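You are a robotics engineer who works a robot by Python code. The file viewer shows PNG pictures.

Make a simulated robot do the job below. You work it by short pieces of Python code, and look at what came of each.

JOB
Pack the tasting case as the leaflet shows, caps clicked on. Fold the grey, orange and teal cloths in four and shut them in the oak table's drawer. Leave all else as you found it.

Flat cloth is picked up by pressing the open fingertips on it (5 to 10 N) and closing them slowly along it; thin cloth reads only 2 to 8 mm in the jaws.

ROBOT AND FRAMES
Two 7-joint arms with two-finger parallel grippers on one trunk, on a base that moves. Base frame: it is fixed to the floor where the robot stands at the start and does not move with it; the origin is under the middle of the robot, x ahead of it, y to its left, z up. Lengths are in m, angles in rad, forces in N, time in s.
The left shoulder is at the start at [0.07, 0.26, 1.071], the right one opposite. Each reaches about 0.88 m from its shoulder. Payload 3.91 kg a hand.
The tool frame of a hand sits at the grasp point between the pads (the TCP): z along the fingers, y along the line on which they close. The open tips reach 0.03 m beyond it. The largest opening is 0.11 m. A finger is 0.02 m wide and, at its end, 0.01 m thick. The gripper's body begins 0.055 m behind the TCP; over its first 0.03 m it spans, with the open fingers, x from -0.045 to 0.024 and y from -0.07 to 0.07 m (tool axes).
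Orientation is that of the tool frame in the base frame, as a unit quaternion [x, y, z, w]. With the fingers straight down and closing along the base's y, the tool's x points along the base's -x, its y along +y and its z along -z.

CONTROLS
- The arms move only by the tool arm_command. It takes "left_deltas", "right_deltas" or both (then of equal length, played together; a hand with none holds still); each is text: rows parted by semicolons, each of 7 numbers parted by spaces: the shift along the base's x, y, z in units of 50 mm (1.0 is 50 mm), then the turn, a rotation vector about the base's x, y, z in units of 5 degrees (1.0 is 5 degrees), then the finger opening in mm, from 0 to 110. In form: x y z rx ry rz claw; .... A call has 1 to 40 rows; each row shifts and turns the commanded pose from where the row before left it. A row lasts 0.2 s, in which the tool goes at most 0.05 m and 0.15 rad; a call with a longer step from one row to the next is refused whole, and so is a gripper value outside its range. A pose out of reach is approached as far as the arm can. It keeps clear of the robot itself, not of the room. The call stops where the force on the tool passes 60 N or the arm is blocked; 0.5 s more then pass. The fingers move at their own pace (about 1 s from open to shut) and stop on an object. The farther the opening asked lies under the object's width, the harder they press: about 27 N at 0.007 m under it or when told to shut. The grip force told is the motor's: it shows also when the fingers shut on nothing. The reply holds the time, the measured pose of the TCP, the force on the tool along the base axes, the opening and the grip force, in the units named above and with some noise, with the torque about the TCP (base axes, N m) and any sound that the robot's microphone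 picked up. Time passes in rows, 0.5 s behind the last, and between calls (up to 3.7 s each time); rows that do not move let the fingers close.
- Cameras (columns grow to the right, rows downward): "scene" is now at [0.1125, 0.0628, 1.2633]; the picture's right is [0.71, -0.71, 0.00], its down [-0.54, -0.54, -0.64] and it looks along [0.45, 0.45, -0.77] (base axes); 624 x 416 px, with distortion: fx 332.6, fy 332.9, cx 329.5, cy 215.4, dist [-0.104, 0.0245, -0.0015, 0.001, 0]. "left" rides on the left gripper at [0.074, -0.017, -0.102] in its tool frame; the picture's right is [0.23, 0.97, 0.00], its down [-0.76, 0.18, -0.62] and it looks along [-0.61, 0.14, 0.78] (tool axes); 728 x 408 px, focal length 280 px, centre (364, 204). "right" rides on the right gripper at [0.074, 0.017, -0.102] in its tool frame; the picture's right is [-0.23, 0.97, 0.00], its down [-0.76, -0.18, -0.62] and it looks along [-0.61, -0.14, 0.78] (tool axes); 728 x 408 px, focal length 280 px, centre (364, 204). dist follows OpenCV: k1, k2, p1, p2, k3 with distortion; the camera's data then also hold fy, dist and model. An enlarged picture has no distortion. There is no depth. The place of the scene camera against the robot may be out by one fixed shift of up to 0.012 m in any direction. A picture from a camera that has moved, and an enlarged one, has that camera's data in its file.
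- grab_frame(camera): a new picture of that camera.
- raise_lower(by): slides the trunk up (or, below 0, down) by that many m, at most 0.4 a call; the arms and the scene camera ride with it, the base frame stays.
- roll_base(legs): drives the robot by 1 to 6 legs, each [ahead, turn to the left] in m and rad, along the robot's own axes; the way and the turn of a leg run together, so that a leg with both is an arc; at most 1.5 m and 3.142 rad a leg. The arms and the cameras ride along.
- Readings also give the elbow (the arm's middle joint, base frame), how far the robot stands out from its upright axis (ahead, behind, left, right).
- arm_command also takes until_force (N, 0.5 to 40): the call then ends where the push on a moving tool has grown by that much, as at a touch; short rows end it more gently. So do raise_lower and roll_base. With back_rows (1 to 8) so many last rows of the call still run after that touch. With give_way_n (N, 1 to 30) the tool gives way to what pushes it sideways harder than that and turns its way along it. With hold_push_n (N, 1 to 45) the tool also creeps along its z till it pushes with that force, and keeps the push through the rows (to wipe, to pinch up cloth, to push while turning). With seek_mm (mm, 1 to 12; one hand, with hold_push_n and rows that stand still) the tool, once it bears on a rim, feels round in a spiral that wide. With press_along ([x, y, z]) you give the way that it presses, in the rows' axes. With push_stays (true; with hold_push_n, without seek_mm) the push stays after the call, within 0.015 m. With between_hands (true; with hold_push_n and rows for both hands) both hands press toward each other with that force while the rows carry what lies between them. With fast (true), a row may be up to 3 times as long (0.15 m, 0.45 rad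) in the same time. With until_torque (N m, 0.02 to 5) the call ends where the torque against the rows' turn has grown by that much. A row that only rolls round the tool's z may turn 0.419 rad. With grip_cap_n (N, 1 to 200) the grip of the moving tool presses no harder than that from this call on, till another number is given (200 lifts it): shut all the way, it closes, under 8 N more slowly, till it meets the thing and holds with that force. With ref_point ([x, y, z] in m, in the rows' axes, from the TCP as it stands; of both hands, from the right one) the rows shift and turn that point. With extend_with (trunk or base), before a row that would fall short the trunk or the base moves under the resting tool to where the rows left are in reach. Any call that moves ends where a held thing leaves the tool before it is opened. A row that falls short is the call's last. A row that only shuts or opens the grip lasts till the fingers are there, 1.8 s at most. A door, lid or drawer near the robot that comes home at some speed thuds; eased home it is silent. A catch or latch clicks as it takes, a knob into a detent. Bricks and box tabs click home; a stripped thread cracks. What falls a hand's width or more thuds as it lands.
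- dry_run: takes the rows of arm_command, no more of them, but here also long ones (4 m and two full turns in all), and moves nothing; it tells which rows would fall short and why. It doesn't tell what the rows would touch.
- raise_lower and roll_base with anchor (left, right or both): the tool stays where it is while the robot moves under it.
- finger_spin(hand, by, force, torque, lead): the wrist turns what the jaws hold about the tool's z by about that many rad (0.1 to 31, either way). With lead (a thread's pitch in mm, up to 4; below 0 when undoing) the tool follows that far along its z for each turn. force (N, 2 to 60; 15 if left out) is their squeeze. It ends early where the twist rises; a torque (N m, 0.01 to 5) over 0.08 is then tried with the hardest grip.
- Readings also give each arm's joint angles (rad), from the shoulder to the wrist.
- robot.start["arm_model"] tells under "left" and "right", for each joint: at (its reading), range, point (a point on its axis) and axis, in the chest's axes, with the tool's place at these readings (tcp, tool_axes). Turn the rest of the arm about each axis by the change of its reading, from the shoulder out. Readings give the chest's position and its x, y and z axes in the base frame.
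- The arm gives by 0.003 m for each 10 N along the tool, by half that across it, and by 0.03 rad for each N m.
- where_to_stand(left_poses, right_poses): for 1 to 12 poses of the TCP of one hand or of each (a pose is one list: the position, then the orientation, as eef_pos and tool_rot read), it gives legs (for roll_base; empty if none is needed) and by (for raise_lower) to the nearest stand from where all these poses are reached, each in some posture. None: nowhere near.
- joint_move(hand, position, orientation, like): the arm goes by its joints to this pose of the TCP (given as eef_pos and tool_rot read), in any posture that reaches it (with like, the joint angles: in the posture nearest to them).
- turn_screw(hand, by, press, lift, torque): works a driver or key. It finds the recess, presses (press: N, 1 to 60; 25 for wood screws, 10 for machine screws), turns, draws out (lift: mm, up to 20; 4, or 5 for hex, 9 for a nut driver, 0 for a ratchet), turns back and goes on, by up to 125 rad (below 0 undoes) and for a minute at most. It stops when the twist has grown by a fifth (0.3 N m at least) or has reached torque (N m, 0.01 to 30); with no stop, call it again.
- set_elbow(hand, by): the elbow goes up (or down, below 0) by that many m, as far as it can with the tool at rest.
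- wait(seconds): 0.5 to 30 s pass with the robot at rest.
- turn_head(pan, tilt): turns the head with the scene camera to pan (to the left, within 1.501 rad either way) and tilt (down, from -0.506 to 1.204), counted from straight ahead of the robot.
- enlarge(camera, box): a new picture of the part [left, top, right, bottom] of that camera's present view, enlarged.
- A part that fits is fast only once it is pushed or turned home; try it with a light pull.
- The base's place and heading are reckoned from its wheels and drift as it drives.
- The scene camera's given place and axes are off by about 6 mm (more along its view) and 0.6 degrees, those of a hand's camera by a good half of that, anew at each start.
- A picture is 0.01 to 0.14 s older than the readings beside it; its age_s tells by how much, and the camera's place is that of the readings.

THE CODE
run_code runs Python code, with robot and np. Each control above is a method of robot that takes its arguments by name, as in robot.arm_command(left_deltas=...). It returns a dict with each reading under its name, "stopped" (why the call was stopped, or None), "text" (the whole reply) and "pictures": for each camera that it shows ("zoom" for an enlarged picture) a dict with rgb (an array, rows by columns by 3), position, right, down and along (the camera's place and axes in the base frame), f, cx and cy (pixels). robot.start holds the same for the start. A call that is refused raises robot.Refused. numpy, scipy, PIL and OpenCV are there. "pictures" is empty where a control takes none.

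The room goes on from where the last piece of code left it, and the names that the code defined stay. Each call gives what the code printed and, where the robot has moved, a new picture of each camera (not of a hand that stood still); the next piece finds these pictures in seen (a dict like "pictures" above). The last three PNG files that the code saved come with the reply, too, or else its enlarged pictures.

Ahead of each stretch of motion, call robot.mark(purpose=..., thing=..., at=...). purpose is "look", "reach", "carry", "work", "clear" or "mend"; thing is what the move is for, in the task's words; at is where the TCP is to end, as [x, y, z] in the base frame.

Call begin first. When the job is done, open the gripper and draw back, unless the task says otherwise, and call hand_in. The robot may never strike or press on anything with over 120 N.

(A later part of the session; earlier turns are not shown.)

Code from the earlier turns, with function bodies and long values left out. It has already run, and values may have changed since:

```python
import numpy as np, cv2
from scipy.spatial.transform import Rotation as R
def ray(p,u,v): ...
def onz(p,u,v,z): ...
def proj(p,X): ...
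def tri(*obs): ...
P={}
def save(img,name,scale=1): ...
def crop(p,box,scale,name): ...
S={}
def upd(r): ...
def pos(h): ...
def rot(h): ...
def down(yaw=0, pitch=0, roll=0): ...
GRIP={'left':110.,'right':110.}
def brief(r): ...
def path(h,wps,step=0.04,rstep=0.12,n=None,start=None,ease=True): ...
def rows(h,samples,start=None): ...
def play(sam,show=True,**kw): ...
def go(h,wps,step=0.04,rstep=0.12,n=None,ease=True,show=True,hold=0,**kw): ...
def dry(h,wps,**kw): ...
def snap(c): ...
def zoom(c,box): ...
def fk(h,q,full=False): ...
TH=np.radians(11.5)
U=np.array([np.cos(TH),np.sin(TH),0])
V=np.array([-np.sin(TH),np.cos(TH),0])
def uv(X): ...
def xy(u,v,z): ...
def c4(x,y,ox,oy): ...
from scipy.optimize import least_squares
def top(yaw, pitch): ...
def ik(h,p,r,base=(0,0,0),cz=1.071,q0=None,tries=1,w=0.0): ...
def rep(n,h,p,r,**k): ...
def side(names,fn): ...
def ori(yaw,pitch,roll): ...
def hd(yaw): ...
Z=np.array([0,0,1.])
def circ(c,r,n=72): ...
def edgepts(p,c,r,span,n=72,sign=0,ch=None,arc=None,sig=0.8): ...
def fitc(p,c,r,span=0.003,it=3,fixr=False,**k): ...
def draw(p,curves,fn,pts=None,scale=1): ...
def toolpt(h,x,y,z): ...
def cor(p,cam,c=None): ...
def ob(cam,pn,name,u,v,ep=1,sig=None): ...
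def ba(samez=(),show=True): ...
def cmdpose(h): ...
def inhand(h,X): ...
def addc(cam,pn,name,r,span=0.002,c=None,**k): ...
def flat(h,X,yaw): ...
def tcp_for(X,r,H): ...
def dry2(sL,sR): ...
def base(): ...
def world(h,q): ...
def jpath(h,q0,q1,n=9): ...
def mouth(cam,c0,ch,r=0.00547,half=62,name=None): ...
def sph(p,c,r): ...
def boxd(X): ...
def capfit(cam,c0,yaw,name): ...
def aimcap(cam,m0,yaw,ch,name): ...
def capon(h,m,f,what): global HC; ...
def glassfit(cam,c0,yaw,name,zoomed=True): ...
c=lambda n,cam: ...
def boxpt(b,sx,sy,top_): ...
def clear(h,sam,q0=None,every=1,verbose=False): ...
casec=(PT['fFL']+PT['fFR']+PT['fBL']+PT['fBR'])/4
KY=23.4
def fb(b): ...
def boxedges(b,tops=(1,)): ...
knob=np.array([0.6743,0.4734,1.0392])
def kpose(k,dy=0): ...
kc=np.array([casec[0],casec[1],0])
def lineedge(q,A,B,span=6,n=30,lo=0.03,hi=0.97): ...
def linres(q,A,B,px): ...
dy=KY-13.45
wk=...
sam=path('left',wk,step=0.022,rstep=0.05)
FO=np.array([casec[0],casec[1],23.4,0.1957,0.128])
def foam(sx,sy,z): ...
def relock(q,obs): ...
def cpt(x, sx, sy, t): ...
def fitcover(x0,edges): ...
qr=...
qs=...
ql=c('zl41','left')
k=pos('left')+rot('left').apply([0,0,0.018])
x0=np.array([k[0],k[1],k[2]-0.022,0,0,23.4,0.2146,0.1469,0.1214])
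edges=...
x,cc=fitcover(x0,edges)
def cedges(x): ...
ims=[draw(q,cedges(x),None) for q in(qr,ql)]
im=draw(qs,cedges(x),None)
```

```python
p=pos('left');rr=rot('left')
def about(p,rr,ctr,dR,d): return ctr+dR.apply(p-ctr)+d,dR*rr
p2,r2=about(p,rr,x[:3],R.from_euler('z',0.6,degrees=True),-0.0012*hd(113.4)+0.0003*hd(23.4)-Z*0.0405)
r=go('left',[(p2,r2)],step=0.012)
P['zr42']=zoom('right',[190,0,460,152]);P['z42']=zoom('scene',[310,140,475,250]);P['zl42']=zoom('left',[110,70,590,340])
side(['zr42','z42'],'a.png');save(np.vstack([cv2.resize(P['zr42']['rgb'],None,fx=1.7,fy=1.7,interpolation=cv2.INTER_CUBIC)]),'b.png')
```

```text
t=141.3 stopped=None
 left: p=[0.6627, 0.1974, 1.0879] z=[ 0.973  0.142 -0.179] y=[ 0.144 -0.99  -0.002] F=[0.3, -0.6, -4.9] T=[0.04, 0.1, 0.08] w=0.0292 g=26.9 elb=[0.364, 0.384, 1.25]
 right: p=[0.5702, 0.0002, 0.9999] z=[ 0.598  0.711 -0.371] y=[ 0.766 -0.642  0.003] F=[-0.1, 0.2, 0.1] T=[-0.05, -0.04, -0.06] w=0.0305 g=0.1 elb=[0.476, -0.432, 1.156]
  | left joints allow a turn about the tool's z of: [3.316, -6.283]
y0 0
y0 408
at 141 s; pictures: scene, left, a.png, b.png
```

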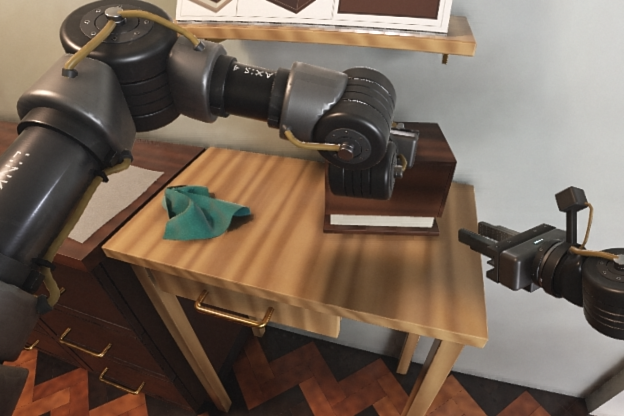

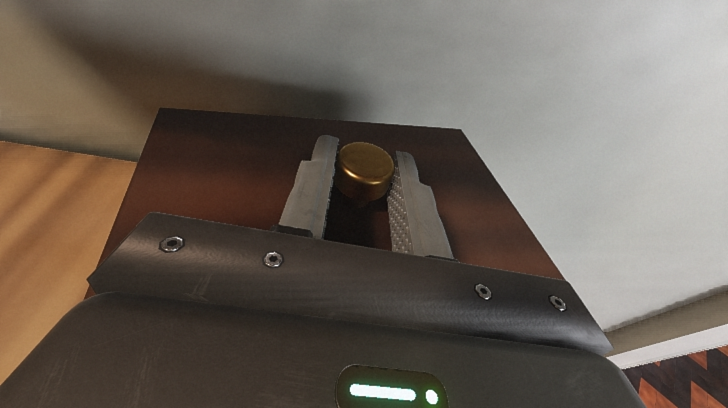

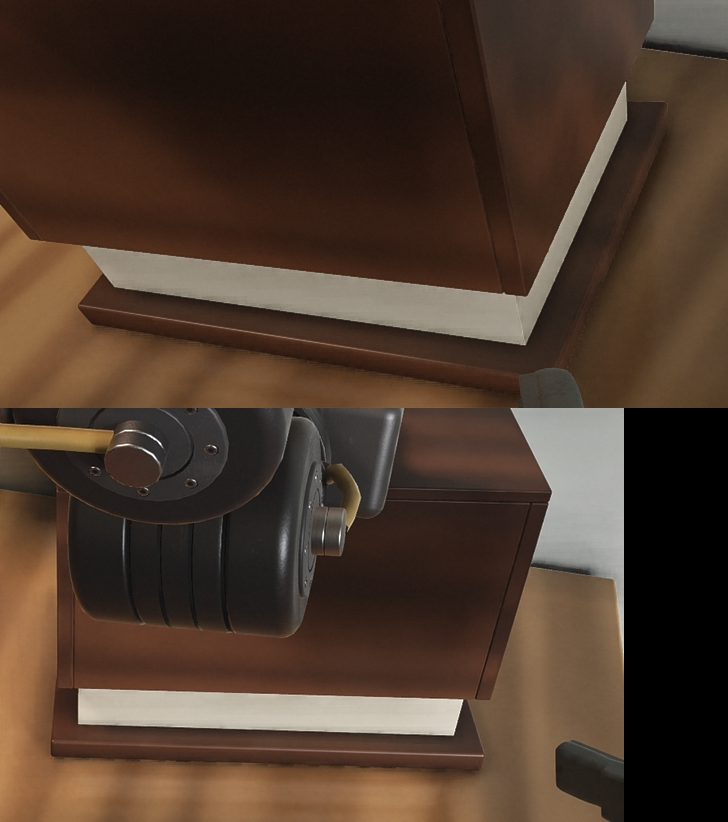

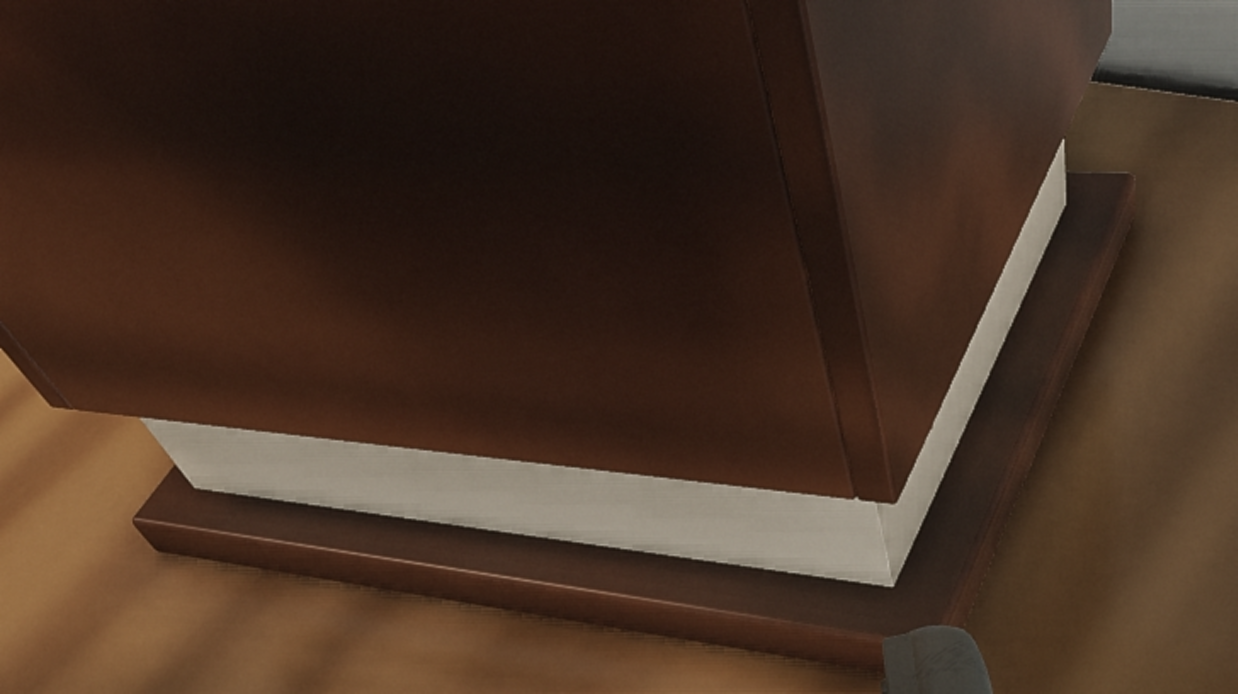

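```python
def loc(X): d=np.array(X)-[FO[0],FO[1],0];return np.array([d@hd(FO[2]),d@hd(FO[2]+90),d[2]])
qr,qs=c('zr42','right'),c('z42','scene');qr0,qs0=c('zr41','right'),c('z41','scene')
for n,o in dict(foamFRtop=((qr0,506,294.5),(qs0,465,287)),foamFLtop=((qr0,48.5,245),(qs0,78,276)),foamFRbot=((qr,525,345),(qs,455,327)),foamFLbot=((qr,115,287),(qs,78.5,316)),
  covFR=((qr,527,296),(qs,491,292)),covFL=((qr,30.5,239),(qs,56,279)),seamR=((qr,504,292.5),(qs,476,291.5)),seamL=((qr,44,240),(qs,73,279.5))).items():
    X,e=tri(*o);print(n,loc(X),e)
print('foam BR top',loc(onz(qr0,622,53,0.9373)),'cover right edge',[loc(onz(qr,u,v,0.9432)) for u,v in((527,296),(625,83))])
```

```text
foamFRtop [-0.0638 -0.0978  0.938 ] [0.0009, 0.0009]
foamFLtop [-0.0638  0.0978  0.9373] [0.0005, 0.0005]
foamFRbot [-0.0648 -0.0978  0.9114] [0.0006, 0.0006]
foamFLbot [-0.064   0.0975  0.9101] [0.0004, 0.0004]
covFR [-0.0746 -0.1071  0.9441] [0.0008, 0.0008]
covFL [-0.0745  0.1084  0.9435] [0.0004, 0.0004]
seamR [-0.0747 -0.0996  0.9444] [0.0009, 0.0009]
seamL [-0.0748  0.0998  0.944 ] [0.0005, 0.0005]
foam BR top [ 0.0643 -0.0969  0.9373] cover right edge [array([-0.0726, -0.1062,  0.9432]), array([ 0.0344, -0.1057,  0.9432])]
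at 141 s; pictures: none, as the robot has not moved
```

```python
p=pos('left');rr=rot('left');d=0.0005*hd(23.4)-0.0004*hd(113.4)
r=go('left',[(p+d-Z*0.003,rr),(p+d-Z*0.043,rr)],step=0.004,ease=False,until_force=7)
print('went down',p[2]-pos('left')[2])
P['zr43']=zoom('right',[190,0,460,152])
```

```text
t=144.1 stopped=stopped in row 11 (left hand): the force on the tool changed by as much as was asked; the commanded pose now lies on the row's line, as far along as the tool got
 left: p=[0.664, 0.1971, 1.0542] z=[ 0.974  0.144 -0.174] y=[ 0.146 -0.989 -0.   ] F=[0.7, -0.4, -2.7] T=[0.07, 0.03, 0.07] w=0.0292 g=26.8 elb=[0.37, 0.38, 1.232]
 right: p=[0.57, 0.0001, 0.9999] z=[ 0.598  0.711 -0.371] y=[ 0.766 -0.642  0.003] F=[-0.1, 0.2, 0.3] T=[-0.07, -0.01, -0.06] w=0.0305 g=0.1 elb=[0.476, -0.432, 1.156]
  | left joints allow a turn about the tool's z of: [3.491, -6.283]
  | stopped in row 11 (left hand): the force on the tool changed by as much as was asked; the commanded pose now lies on the row's line, as far along as the tool got
went down 0.03370000000000006
at 144 s; pictures: scene, left, 246_zoom.png
```

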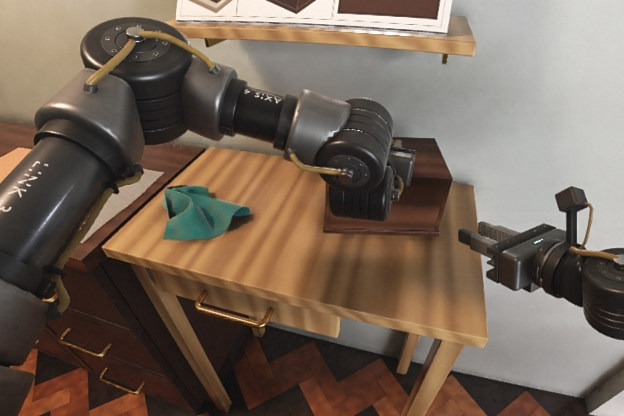

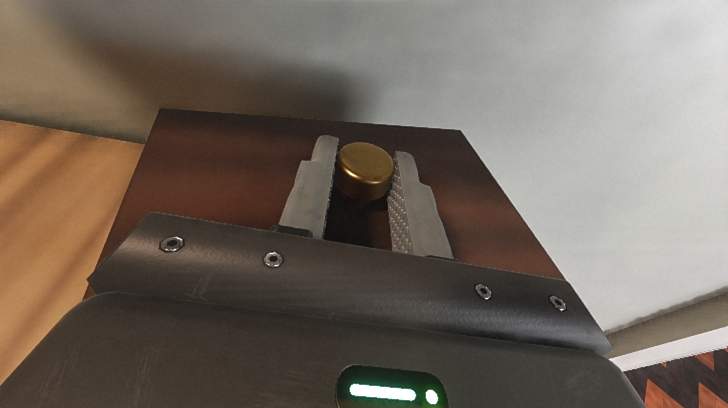

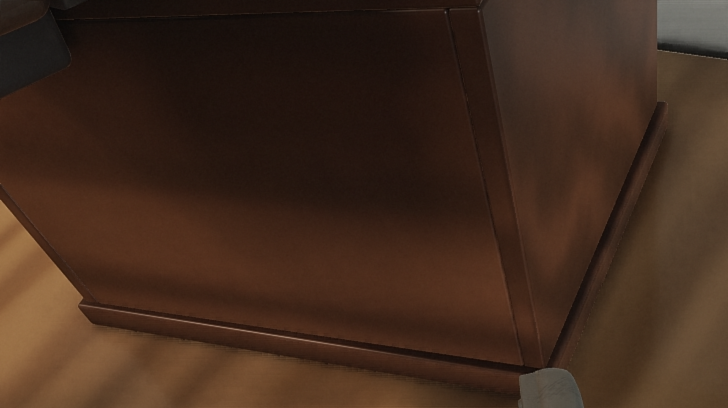

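```python
p=pos('left');rr=rot('left');p2=p-Z*0.001
wl=[(p2-0.06*hd(8)+Z*0.008,rr,60),((0.53,0.27,1.07),top(5,68),60),((0.47,0.42,1.08),top(5,52),60)]
res=dry('left',wl)
if 'every row' in res['text']:
    robot.mark(purpose='clear',thing='case cover',at=[0.47,0.42,1.08])
    GRIP['left']=60
    r=play({'left':[(p2,rr,0),(p2,rr,60)]+path('left',wl,step=0.035,start=(p2,rr,60))})
P['s44']=snap('scene');P['z44']=zoom('scene',[305,120,480,250])
```

```text
every row is in reach
t=148.3 stopped=None
 left: p=[0.4705, 0.4201, 1.0794] z=[ 0.786  0.071 -0.614] y=[ 0.087 -0.996 -0.004] F=[0.2, -0.5, 0.2] T=[0.06, 0.01, 0.04] w=0.0602 g=0.1 elb=[0.137, 0.597, 1.289]
 right: p=[0.5696, 0.0002, 1.0002] z=[ 0.599  0.71  -0.371] y=[ 0.766 -0.643  0.005] F=[-0.3, 0.5, 0.1] T=[-0.07, -0.05, -0.09] w=0.0305 g=0.0 elb=[0.476, -0.432, 1.157]
  | left joints allow a turn about the tool's z of: [2.443, -3.316]
at 148 s; pictures: scene, left, 251_zoom.png
```

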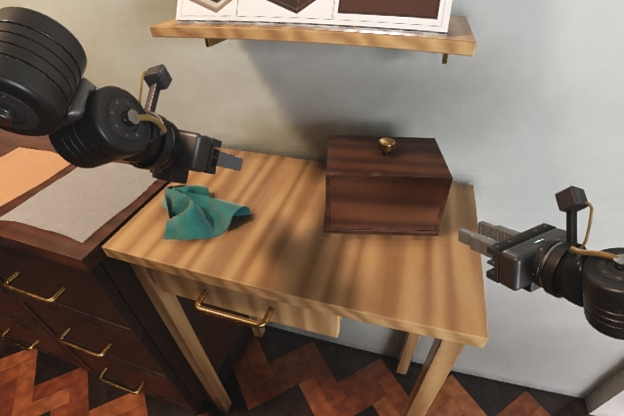

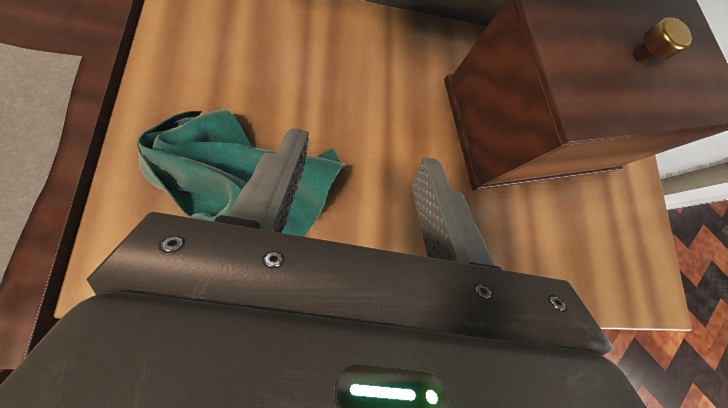

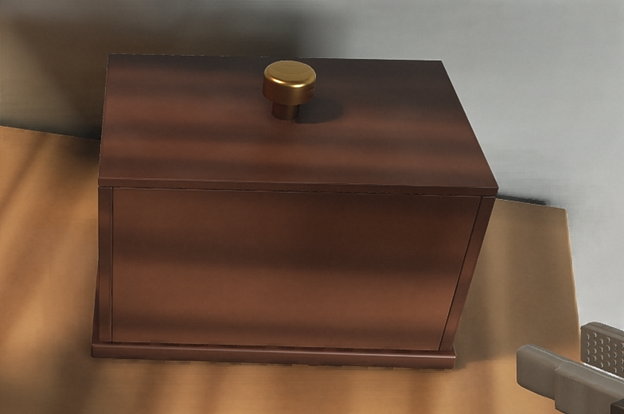

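```python
P['l44']=seen['left'];P['zl44']=zoom('left',[120,90,370,240])
robot.mark(purpose='look',thing='cloths on the cabinet and the floor beside it',at=pos('left').tolist())
r=upd(robot.turn_head(pan=1.15,tilt=0.72))
```

```text
at 150 s; pictures: scene, 253_zoom.png
```

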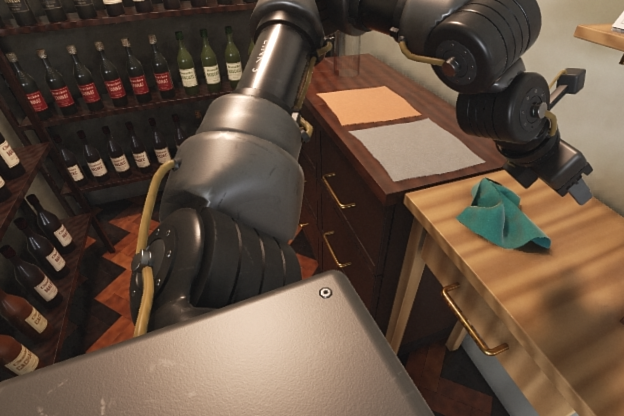

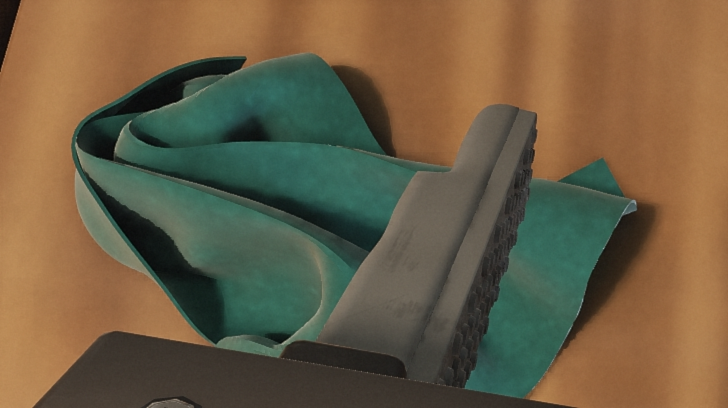

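```python
P['s45']=seen['scene']
P['z45a']=zoom('scene',[290,50,520,205]);P['z45b']=zoom('scene',[0,110,260,400]);P['z45c']=zoom('scene',[440,165,570,260])
q=c('s45','scene')
side(['z45a','z45c'],'a.png');save(P['z45b'],'b.png',2);crop(P['s45'],(0,100,260,400),4,'c.png')
```

```text
y0 0
y0 414
at 150 s; pictures: a.png, b.png, c.png
```

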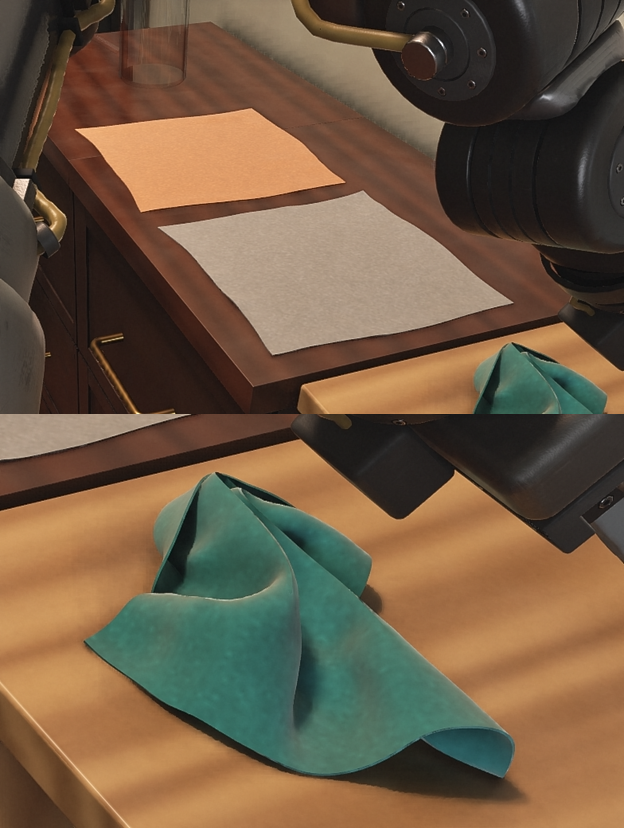

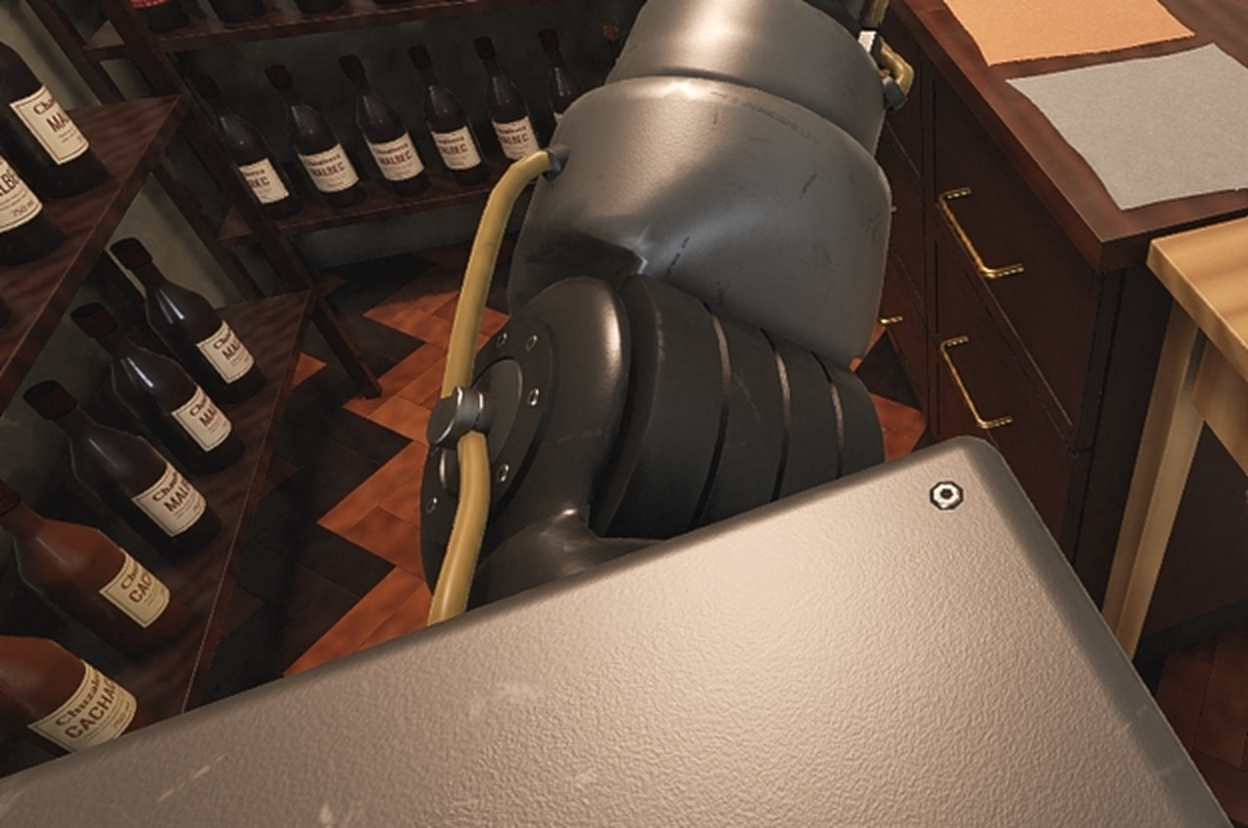

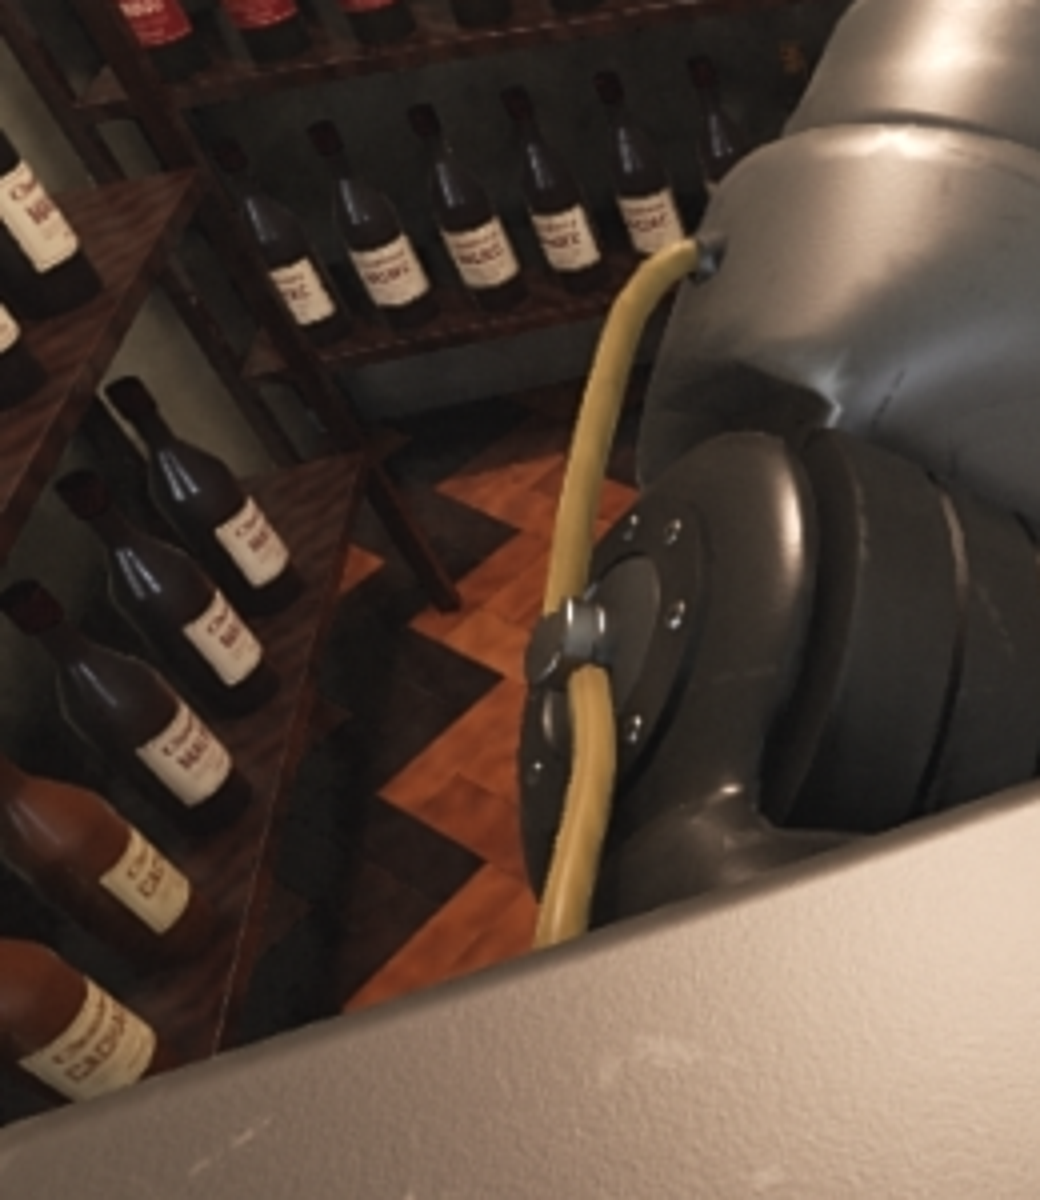

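```python
q=c('s45','scene')
def vert(q,top_,bot,hgt):
    o,a=ray(q,*top_);o,b=ray(q,*bot);ta=a[2]/np.hypot(a[0],a[1]);tb=b[2]/np.hypot(b[0],b[1]);d=hgt/(ta-tb);return o+b*d/np.hypot(b[0],b[1])
for t,b in(((31,195),(67,248)),((20,219),(61,273)),((7,248),(50,303))):
    X=vert(q,t,b,0.30);print('bottle foot',uv(X))
zs=X[2]
print('shelf edge',[uv(onz(q,u,v,zs)) for u,v in((90,214),(54,362))])
print('far rack foot',uv(onz(q,112,252,0)),'far wall',uv(onz(q,130,200,0)))
ZC=0.912
za=c('z45a','scene')
print('cab corner',tri((za,253,388),(c('l0','left'),621,75)))
for n,(u,v) in dict(gNR=(273,354),gNL=(158,227),gFL=(363,191),gFR=(513,302),oNR=(141,211),oNL=(75,129),oFL=(252,108),oFR=(344,182),vase=(153,78),cabFLback=(212,22)).items(): print(n,uv(onz(za,u,v,ZC)))
print('grey NR',[uv(x) if i==0 else x for i,x in enumerate(tri((za,273,354),(c('l4','left'),409,210),(c('r13','right'),58,137)))])
print('grey FR',[uv(x) if i==0 else x for i,x in enumerate(tri((za,513,302),(c('l44','left'),81,56)))])
print('grey NL',[uv(x) if i==0 else x for i,x in enumerate(tri((za,158,227),(c('l4','left'),598,256)))])
print('or NR',[uv(x) if i==0 else x for i,x in enumerate(tri((za,141,211),(c('l4','left'),627,263)))])
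print('cab handle',uv(tri((q,341,207),(c('l4','left'),497,133))[0]))
zc=c('z45c','scene')
for n,(u,v) in dict(A=(84,642-414),B=(504,778-414)).items(): print('teal',n,uv(onz(zc,u,v,0.899)))
print(S['robot x, y, heading'],S['stands out'])
```

```text
bottle foot [-0.6617  1.4191  0.2891]
bottle foot [-0.656   1.2608  0.2905]
bottle foot [-0.6839  1.1275  0.2683]
shelf edge [array([-0.6072,  1.6778,  0.2683]), array([-0.6141,  0.8486,  0.2683])]
far rack foot [-0.6037  1.6585  0.    ] far wall [-0.536   2.1382  0.    ]
cab corner (array([0.3019, 0.6481, 0.8902]), [0.0002, 0.0002])
gNR [0.4484 0.5866 0.912 ]
gNL [0.4508 0.8386 0.912 ]
gFL [0.7078 0.835  0.912 ]
gFR [0.7007 0.5793 0.912 ]
oNR [0.4486 0.8803 0.912 ]
oNL [0.4608 1.1344 0.912 ]
oFL [0.7172 1.1187 0.912 ]
oFR [0.701  0.8639 0.912 ]
vase [0.6387 1.2847 0.912 ]
cabFLback [0.8568 1.5234 0.912 ]
grey NR [array([0.4585, 0.6008, 0.9003]), [0.0004, 0.0004, 0.0006]]
grey FR [array([0.7256, 0.5996, 0.8946]), [0.0003, 0.0003]]
grey NL [array([0.446 , 0.8275, 0.9181]), [0.0002, 0.0002]]
or NR [array([0.452 , 0.8853, 0.9091]), [0.0011, 0.0011]]
cab handle [0.3963 0.7424 0.7351]
teal A [0.5122 0.4489 0.899 ]
teal B [0.6243 0.3111 0.899 ]
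[0.0182, 0.0038, 0.261] [0.58, 0.28, 0.62, 0.61]
at 150 s; pictures: none, as the robot has not moved
```

```python
TD=11.5
def bs(u,v,cz): b=xy(u,v,0);return dict(base=(b[0],b[1],TH),cz=cz)
qL=[1.9,0.8,-1.8,1.9,-1,0.2,-0.8];qR=[2.0,0.3,-1.8,1.9,-1,0.2,-0.8]
def tilt_v(deg): return R.from_rotvec(-V*np.radians(deg))   # >0: fingers point away from the robot
def tilt_u(deg): return R.from_rotvec(U*np.radians(deg))    # >0: fingers point to the left
for B_ in(bs(0.04,0.63,1.2),bs(0.04,0.63,1.27)):
    print(B_)
    for n,h,p,r_ in(('greyR','right',xy(.585,.61,.93),down(TD+90)),('greyL','left',xy(.585,.84,.93),down(TD-90)),
       ('liftR','right',xy(.585,.61,1.08),down(TD+90)),('layR','right',xy(.45,.61,.935),tilt_v(35)*down(TD+90)),('layL','left',xy(.45,.84,.935),tilt_v(35)*down(TD-90)),
       ('2ndR','right',xy(.53,.725,.935),top(TD,0)),('2ndRup','right',xy(.53,.725,1.09),top(TD,0)),('drawerR','right',xy(.37,.2,.83),top(TD,0)),('drawerR2','right',xy(.37,.42,.83),top(TD,0)),
       ('handle','right',xy(.44,.294,.83),down(TD+90)),('handleout','right',xy(.23,.294,.83),down(TD+90)),
       ('tealA','left',xy(.525,.44,.93),top(TD,0)),('tealB','right',xy(.62,.32,.93),top(TD,15)),('orange','left',xy(.585,.91,.93),down(TD-90)),('orangeend','left',xy(.585,.62,.93),down(TD-90))):
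        rep(n,h,p,r_,q0=qL if h=='left' else qR,tries=2,**B_)
```

```text
{'base': (np.float64(-0.08640481049800103), np.float64(0.6253272812878106), np.float64(0.2007128639793479)), 'cz': 1.2}
greyR       r err=0.00 marg=0.36 q=[ 1.83 -0.04 -2.07  1.42 -1.1   0.33  1.48] elbow=[0.39 0.5  1.28]
greyL       l err=0.00 marg=0.35 q=[ 1.87  0.41 -2.12  1.7  -1.12  0.22  1.26] elbow=[0.24 1.09 1.29]
liftR       r err=0.00 marg=0.35 q=[ 2.16 -0.05 -2.1   1.43 -1.09  0.66  1.49] elbow=[0.34 0.49 1.4 ]
layR        r err=0.00 marg=0.04 q=[ 2.01 -0.37 -2.15  2.27 -1.27 -0.45  2.61] elbow=[0.31 0.6  1.33]
layL        l err=2.37 marg=0.00 q=[ 2.04  0.07 -2.57  2.51 -0.93 -0.83  2.21] elbow=[0.27 0.97 1.35]
2ndR        r err=0.00 marg=0.10 q=[ 1.84 -0.3  -2.01  1.32 -1.12  0.37  0.08] elbow=[0.34 0.59 1.28]
2ndRup      r err=0.00 marg=0.10 q=[ 2.21 -0.3  -2.03  1.33 -1.06  0.74  0.11] elbow=[0.29 0.58 1.4 ]
drawerR     r err=0.00 marg=0.24 q=[ 1.5   1.27 -1.95  2.24 -1.23 -0.29 -0.65] elbow=[0.24 0.07 1.18]
drawerR2    r err=0.00 marg=0.13 q=[ 1.62  0.44 -2.18  2.39 -1.11 -0.39  0.27] elbow=[0.41 0.32 1.2 ]
handle      r err=0.00 marg=0.31 q=[ 1.6   0.89 -2.07  2.14 -1.16 -0.23  1.2 ] elbow=[0.34 0.17 1.19]
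handleout   r err=5.08 marg=0.00 q=[ 1.58  1.   -2.57  2.51 -0.81 -0.67  1.2 ] elbow=[0.31 0.12 1.18]
tealA       l err=3.75 marg=0.00 q=[ 1.61 -0.4  -1.66  1.05 -1.41  0.08 -0.11] elbow=[0.29 0.79 1.21]
tealB       r err=0.00 marg=0.35 q=[ 1.81  0.7  -2.02  1.76 -1.12 -0.1  -0.53] elbow=[0.37 0.23 1.26]
orange      l err=0.00 marg=0.32 q=[ 1.88  0.57 -2.14  1.71 -1.14  0.2   1.11] elbow=[0.21 1.14 1.28]
orangeend   l err=0.00 marg=0.29 q=[ 1.82 -0.12 -2.06  1.34 -1.11  0.36  1.48] elbow=[0.3  0.9  1.28]
{'base': (np.float64(-0.08640481049800103), np.float64(0.6253272812878106), np.float64(0.2007128639793479)), 'cz': 1.27}
greyR       r err=0.00 marg=0.35 q=[ 1.66 -0.05 -2.05  1.34 -1.12  0.2   1.41] elbow=[0.39 0.5  1.29]
greyL       l err=0.00 marg=0.36 q=[ 1.69  0.41 -2.08  1.62 -1.11  0.09  1.2 ] elbow=[0.25 1.09 1.3 ]
liftR       r err=0.00 marg=0.36 q=[ 2.01 -0.04 -2.08  1.46 -1.09  0.49  1.51] elbow=[0.37 0.49 1.42]
layR        r err=0.00 marg=0.02 q=[ 0.57  0.18 -1.25  2.18  0.04 -1.99 -0.35] elbow=[0.25 0.39 0.96]
layL        l err=0.00 marg=0.05 q=[ 0.5   0.73 -1.26  2.46  0.58 -1.76 -0.81] elbow=[0.04 1.15 1.01]
2ndR        r err=0.00 marg=0.09 q=[ 1.65 -0.31 -2.02  1.23 -1.15  0.23  0.  ] elbow=[0.35 0.59 1.29]
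2ndRup      r err=0.00 marg=0.11 q=[ 2.05 -0.29 -2.01  1.36 -1.08  0.56  0.12] elbow=[0.32 0.58 1.42]
drawerR     r err=0.00 marg=0.36 q=[ 1.15  1.22 -1.76  2.08 -1.11 -0.4  -0.8 ] elbow=[0.24 0.07 1.2 ]
drawerR2    r err=0.00 marg=0.30 q=[ 1.39  0.48 -2.14  2.22 -1.12 -0.51  0.09] elbow=[0.4  0.3  1.19]
handle      r err=0.00 marg=0.36 q=[ 1.35  0.88 -1.95  1.98 -1.11 -0.34  1.06] elbow=[0.34 0.17 1.2 ]
handleout   r err=0.00 marg=0.00 q=[ 1.15  0.99 -2.18  2.51 -1.08 -0.9   1.36] elbow=[0.29 0.13 1.16]
tealA       l err=4.00 marg=0.00 q=[ 1.42 -0.4  -1.62  0.95 -1.41 -0.13 -0.23] elbow=[0.29 0.79 1.22]
tealB       r err=0.00 marg=0.38 q=[ 1.6   0.71 -1.92  1.68 -1.08 -0.23 -0.62] elbow=[0.38 0.23 1.27]
orange      l err=0.00 marg=0.34 q=[ 1.69  0.57 -2.08  1.63 -1.12  0.08  1.05] elbow=[0.22 1.14 1.3 ]
orangeend   l err=0.00 marg=0.28 q=[ 1.65 -0.12 -2.05  1.25 -1.13  0.22  1.4 ] elbow=[0.31 0.9  1.29]
at 150 s; pictures: none, as the robot has not moved
```

```python
robot.mark(purpose='reach',thing='grey cloth',at=xy(.585,.61,.93).tolist())
r=upd(robot.raise_lower(by=0.12));brief(r)
def ch(x,y,z):
    a=S['robot x, y, heading'][2];cp=S['chest position'];return np.array([cp[0]+x*np.cos(a)-y*np.sin(a),cp[1]+x*np.sin(a)+y*np.cos(a),z])
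HD=np.degrees(S['robot x, y, heading'][2])
wl=[(ch(0.47,0.22,1.16),ori(HD-5,26,135),50),(ch(0.42,0.17,1.13),ori(HD,0,90),50)]
wr=[(ch(0.48,-0.14,1.12),ori(HD+15,34,225),45),(ch(0.42,-0.10,1.13),ori(HD,0,270),50)]
print(wl[1][1].apply([1,0,0]),wr[1][1].apply([1,0,0]))
sL=path('left',wl,rstep=0.138);sR=path('right',wr,rstep=0.138);n=max(len(sL),len(sR))
sL=path('left',wl,n=n);sR=path('right',wr,n=n);print(n)
dry2(sL,sR)
```

```text
t=151.9 stopped=None
 left: p=[0.4705, 0.4203, 1.1981] z=[ 0.785  0.071 -0.615] y=[ 0.087 -0.996 -0.004] F=[0.3, -0.2, 0.3] T=[0.04, 0.03, 0.01] w=0.0602 g=0.1 elb=[0.137, 0.597, 1.409]
 right: p=[0.5703, 0.0005, 1.12] z=[ 0.599  0.71  -0.371] y=[ 0.766 -0.643  0.005] F=[-0.3, 0.8, 0.1] T=[-0.09, -0.04, -0.12] w=0.0305 g=0.1 elb=[0.476, -0.431, 1.276]
[-0.258   0.9661  0.    ] [ 0.258  -0.9661  0.    ]
20
every row is in reach
at 152 s; pictures: scene, right, left
```

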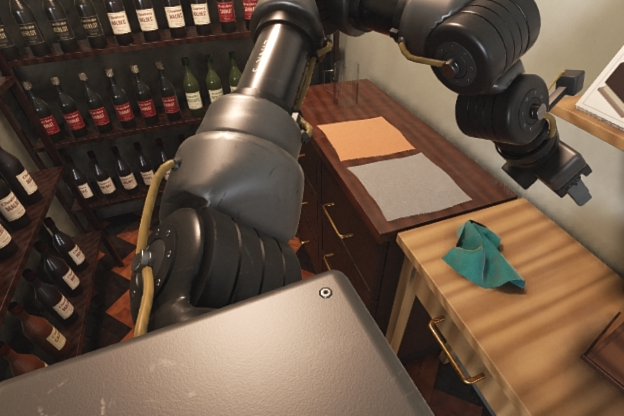

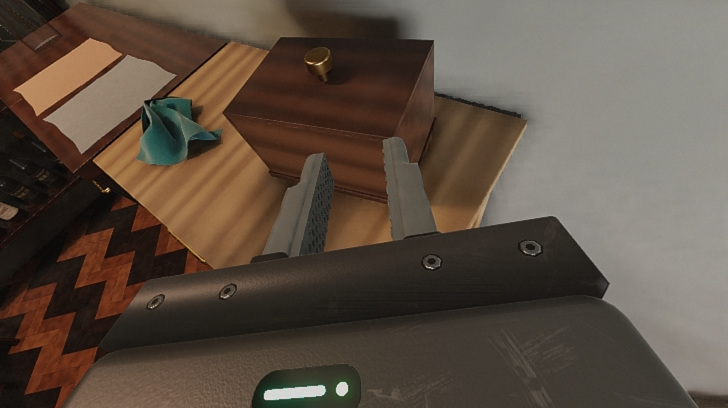

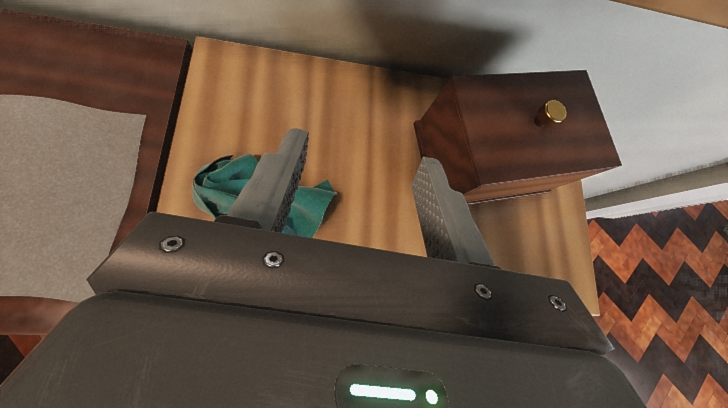

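```python
P['l46']=seen['left'];P['r46']=seen['right'];P['s46']=seen['scene']
clear('left',sL,every=3);clear('right',sR,every=3)
r=play({'left':sL,'right':sR});print(S['left_joint angles'],S['right_joint angles'],S['stands out'])
```

```text
left least shelf clearance (np.float64(0.121), 'body', 0)
right least shelf clearance (np.float64(0.118), 'body', 12)
t=156.3 stopped=None
 left: p=[0.3819, 0.2758, 1.1312] z=[ 0.003 -0.002 -1.   ] y=[0.965 0.263 0.002] F=[0.1, -0.5, 0.1] T=[0.06, -0.01, 0.0] w=0.0502 g=0.1 elb=[0.257, 0.475, 1.468]
 right: p=[0.4507, 0.0139, 1.131] z=[ 0.002 -0.001 -1.   ] y=[-0.965 -0.261 -0.001] F=[0.1, 0.1, -0.3] T=[0.0, 0.02, -0.01] w=0.0483 g=0.0 elb=[0.433, -0.208, 1.507]
  | left joints allow a turn about the tool's z of: [4.712, -1.222]
  | right joints allow a turn about the tool's z of: [1.047, -4.887]
[2.264, 0.44, -1.979, 2.204, -1.124, 0.445, 1.744] [2.363, 0.201, -2.11, 2.121, -0.873, 0.489, 1.876] [0.48, 0.28, 0.47, 0.39]
at 156 s; pictures: scene, right, left
```

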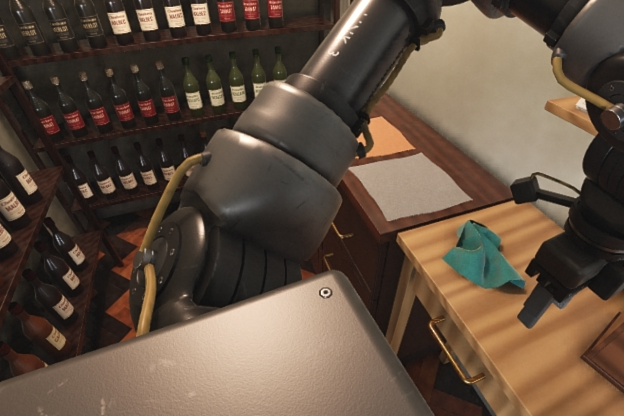

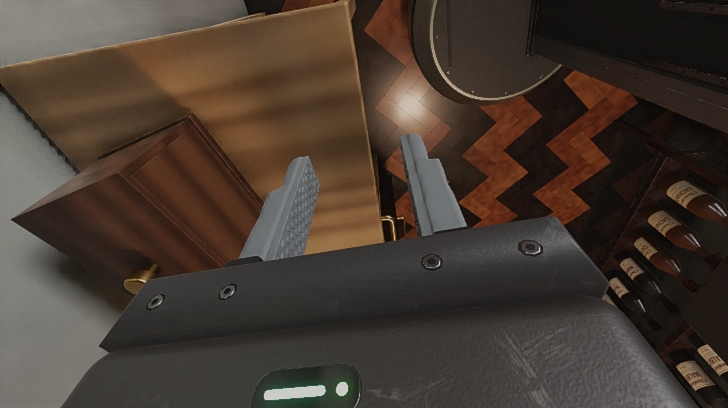

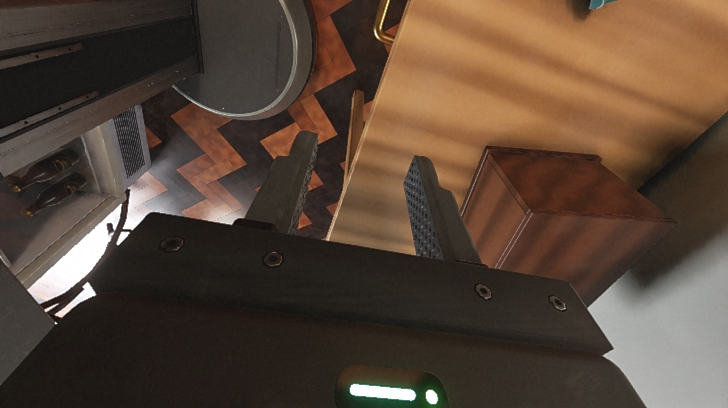

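```python
r=upd(robot.roll_base(legs=[[0,1.493],[0.66,0],[0,-1.553]]));brief(r);print(S['robot x, y, heading'],uv([*S['robot x, y, heading'][:2],0]))
r=upd(robot.turn_head(pan=0.12,tilt=0.85))
```

```text
t=167.5 stopped=None
 left: p=[0.2715, 0.9109, 1.1313] z=[ 0.002 -0.001 -1.   ] y=[0.975 0.223 0.001] F=[0.1, -0.6, 0.2] T=[0.09, 0.0, 0.0] w=0.0502 g=0.1 elb=[0.156, 1.115, 1.467]
 right: p=[0.3297, 0.6466, 1.131] z=[ 0.    -0.003 -1.   ] y=[-0.975 -0.221  0.   ] F=[0.1, 0.2, -0.2] T=[-0.01, 0.03, -0.01] w=0.0483 g=0.0 elb=[0.304, 0.425, 1.506]
[-0.1026, 0.6482, 0.217] [0.0287 0.6556 0.    ]
at 169 s; pictures: scene, right, left
```

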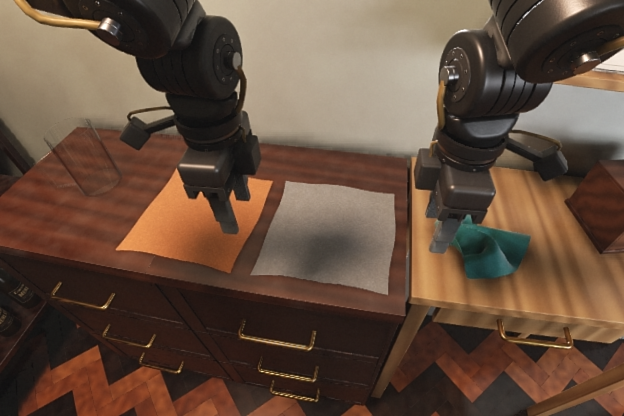

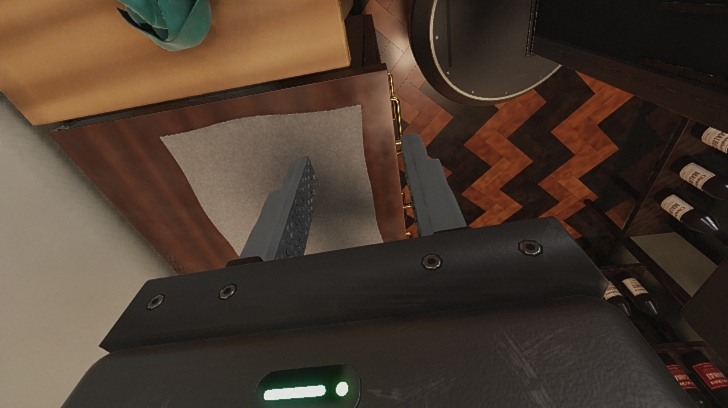

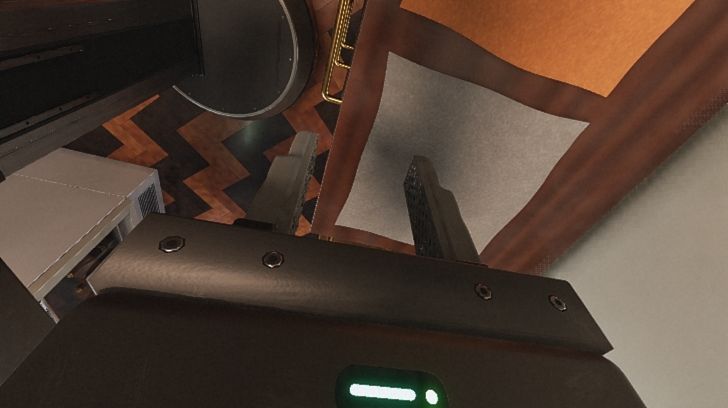

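```python
P['s47']=seen['scene'];P['l47']=seen['left'];P['r47']=seen['right']
P['z47a']=zoom('scene',[235,165,445,325]);P['z47b']=zoom('scene',[400,200,624,380]);P['zr47']=zoom('right',[130,40,430,260]);P['zl47']=zoom('left',[290,30,630,260]);P['z47c']=zoom('scene',[100,155,290,290])
side(['z47a','z47b','z47c'],'a.png');side(['zr47','zl47'],'b.png')
```

```text
y0 0
y0 414
y0 828
y0 0
y0 408
at 169 s; pictures: a.png, b.png
```

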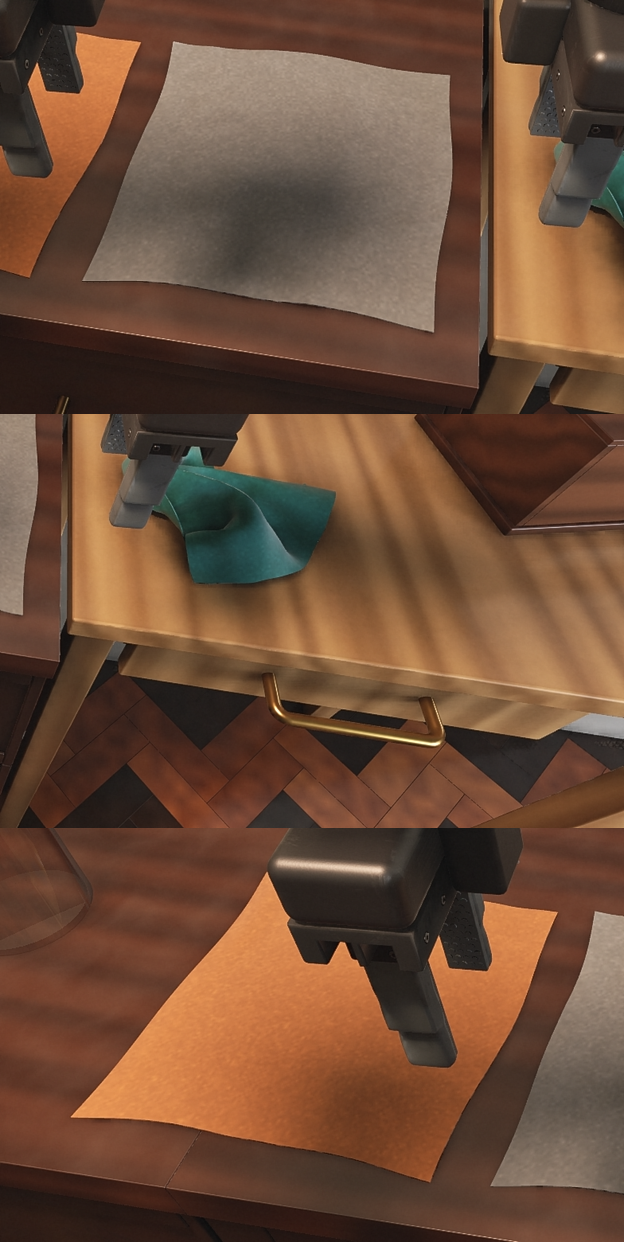

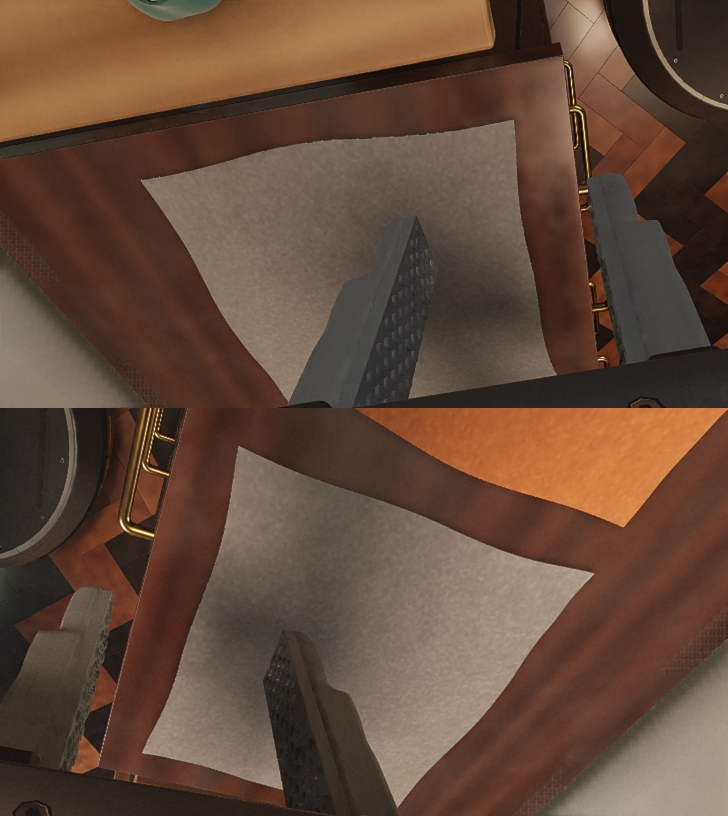

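```python
sa,sb,sc,qr,ql=c('z47a','scene'),c('z47b','scene'),c('z47c','scene'),c('zr47','right'),c('zl47','left')
G={}
for n,o in dict(NR=((sa,433.5,331.5),(qr,514,120),(ql,142,753-408)),FR=((sa,449.5,75),(qr,141,180)),NL=((sa,82.5,280),(ql,238,446-408)),FL=((sa,174,41.5),(ql,595,573-408)),oFR=((sa,140.5,42),(ql,624,527-408)),cab=((sa,478,388),(qr,563,56)),tbl=((sa,490,343),(qr,493,47))).items():
    X,e=tri(*o);G[n]=X;print(n,X,uv(X),e)
print('cab edge',[uv(onz(sa,u,v,0.897)) for u,v in((478,388),(0,314))],[uv(onz(ql,u,v,0.897)) for u,v in((186,0),(101,360))])
print('table edge',[uv(onz(sb,u,v-414,0.896)) for u,v in((70,622),(620,700))])
print('handle',[uv(onz(sb,u,v-414,0.815)) for u,v in((282,717),(436,741),(268,677),(426,701))])
print('case corner',uv(onz(sb,508,535-414,0.896)))
for n,(u,v) in dict(oNL=(71,1117),oNR=(431,1181),oFR=(557,912)).items(): print(n,uv(onz(sc,u,v-828,0.899)))
```

```text
NR [0.3302 0.6837 0.902 ] [0.4599 0.6041 0.902 ] [0.0002, 0.0004, 0.0004]
FR [0.5887 0.7244 0.9006] [0.7213 0.5925 0.9006] [0.0008, 0.0008]
NL [0.2877 0.9381 0.9011] [0.469  0.8619 0.9011] [0.0002, 0.0002]
FL [0.5442 0.9779 0.9054] [0.7282 0.8498 0.9054] [0.0002, 0.0002]
oFR [0.5328 1.0069 0.9061] [0.7229 0.8805 0.9061] [0.0001, 0.0001]
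cab [0.3    0.6464 0.9   ] [0.4229 0.5736 0.9   ] [0.0005, 0.0005]
tbl [0.3419 0.6435 0.8896] [0.4633 0.5624 0.8896] [0.0005, 0.0005]
cab edge [array([0.424 , 0.5727, 0.897 ]), array([0.4358, 0.9144, 0.897 ])] [array([0.4345, 0.8722, 0.897 ]), array([0.427 , 0.5709, 0.897 ])]
table edge [array([0.4616, 0.5625, 0.896 ]), array([0.45  , 0.1312, 0.896 ])]
handle [array([0.4368, 0.3606, 0.815 ]), array([0.4327, 0.2314, 0.815 ]), array([0.4737, 0.3649, 0.815 ]), array([0.469, 0.227, 0.815])]
case corner [0.6069 0.1488 0.896 ]
oNL [0.4844 1.163  0.899 ]
oNR [0.4676 0.9021 0.899 ]
oFR [0.7302 0.8835 0.899 ]
at 169 s; pictures: none, as the robot has not moved
```

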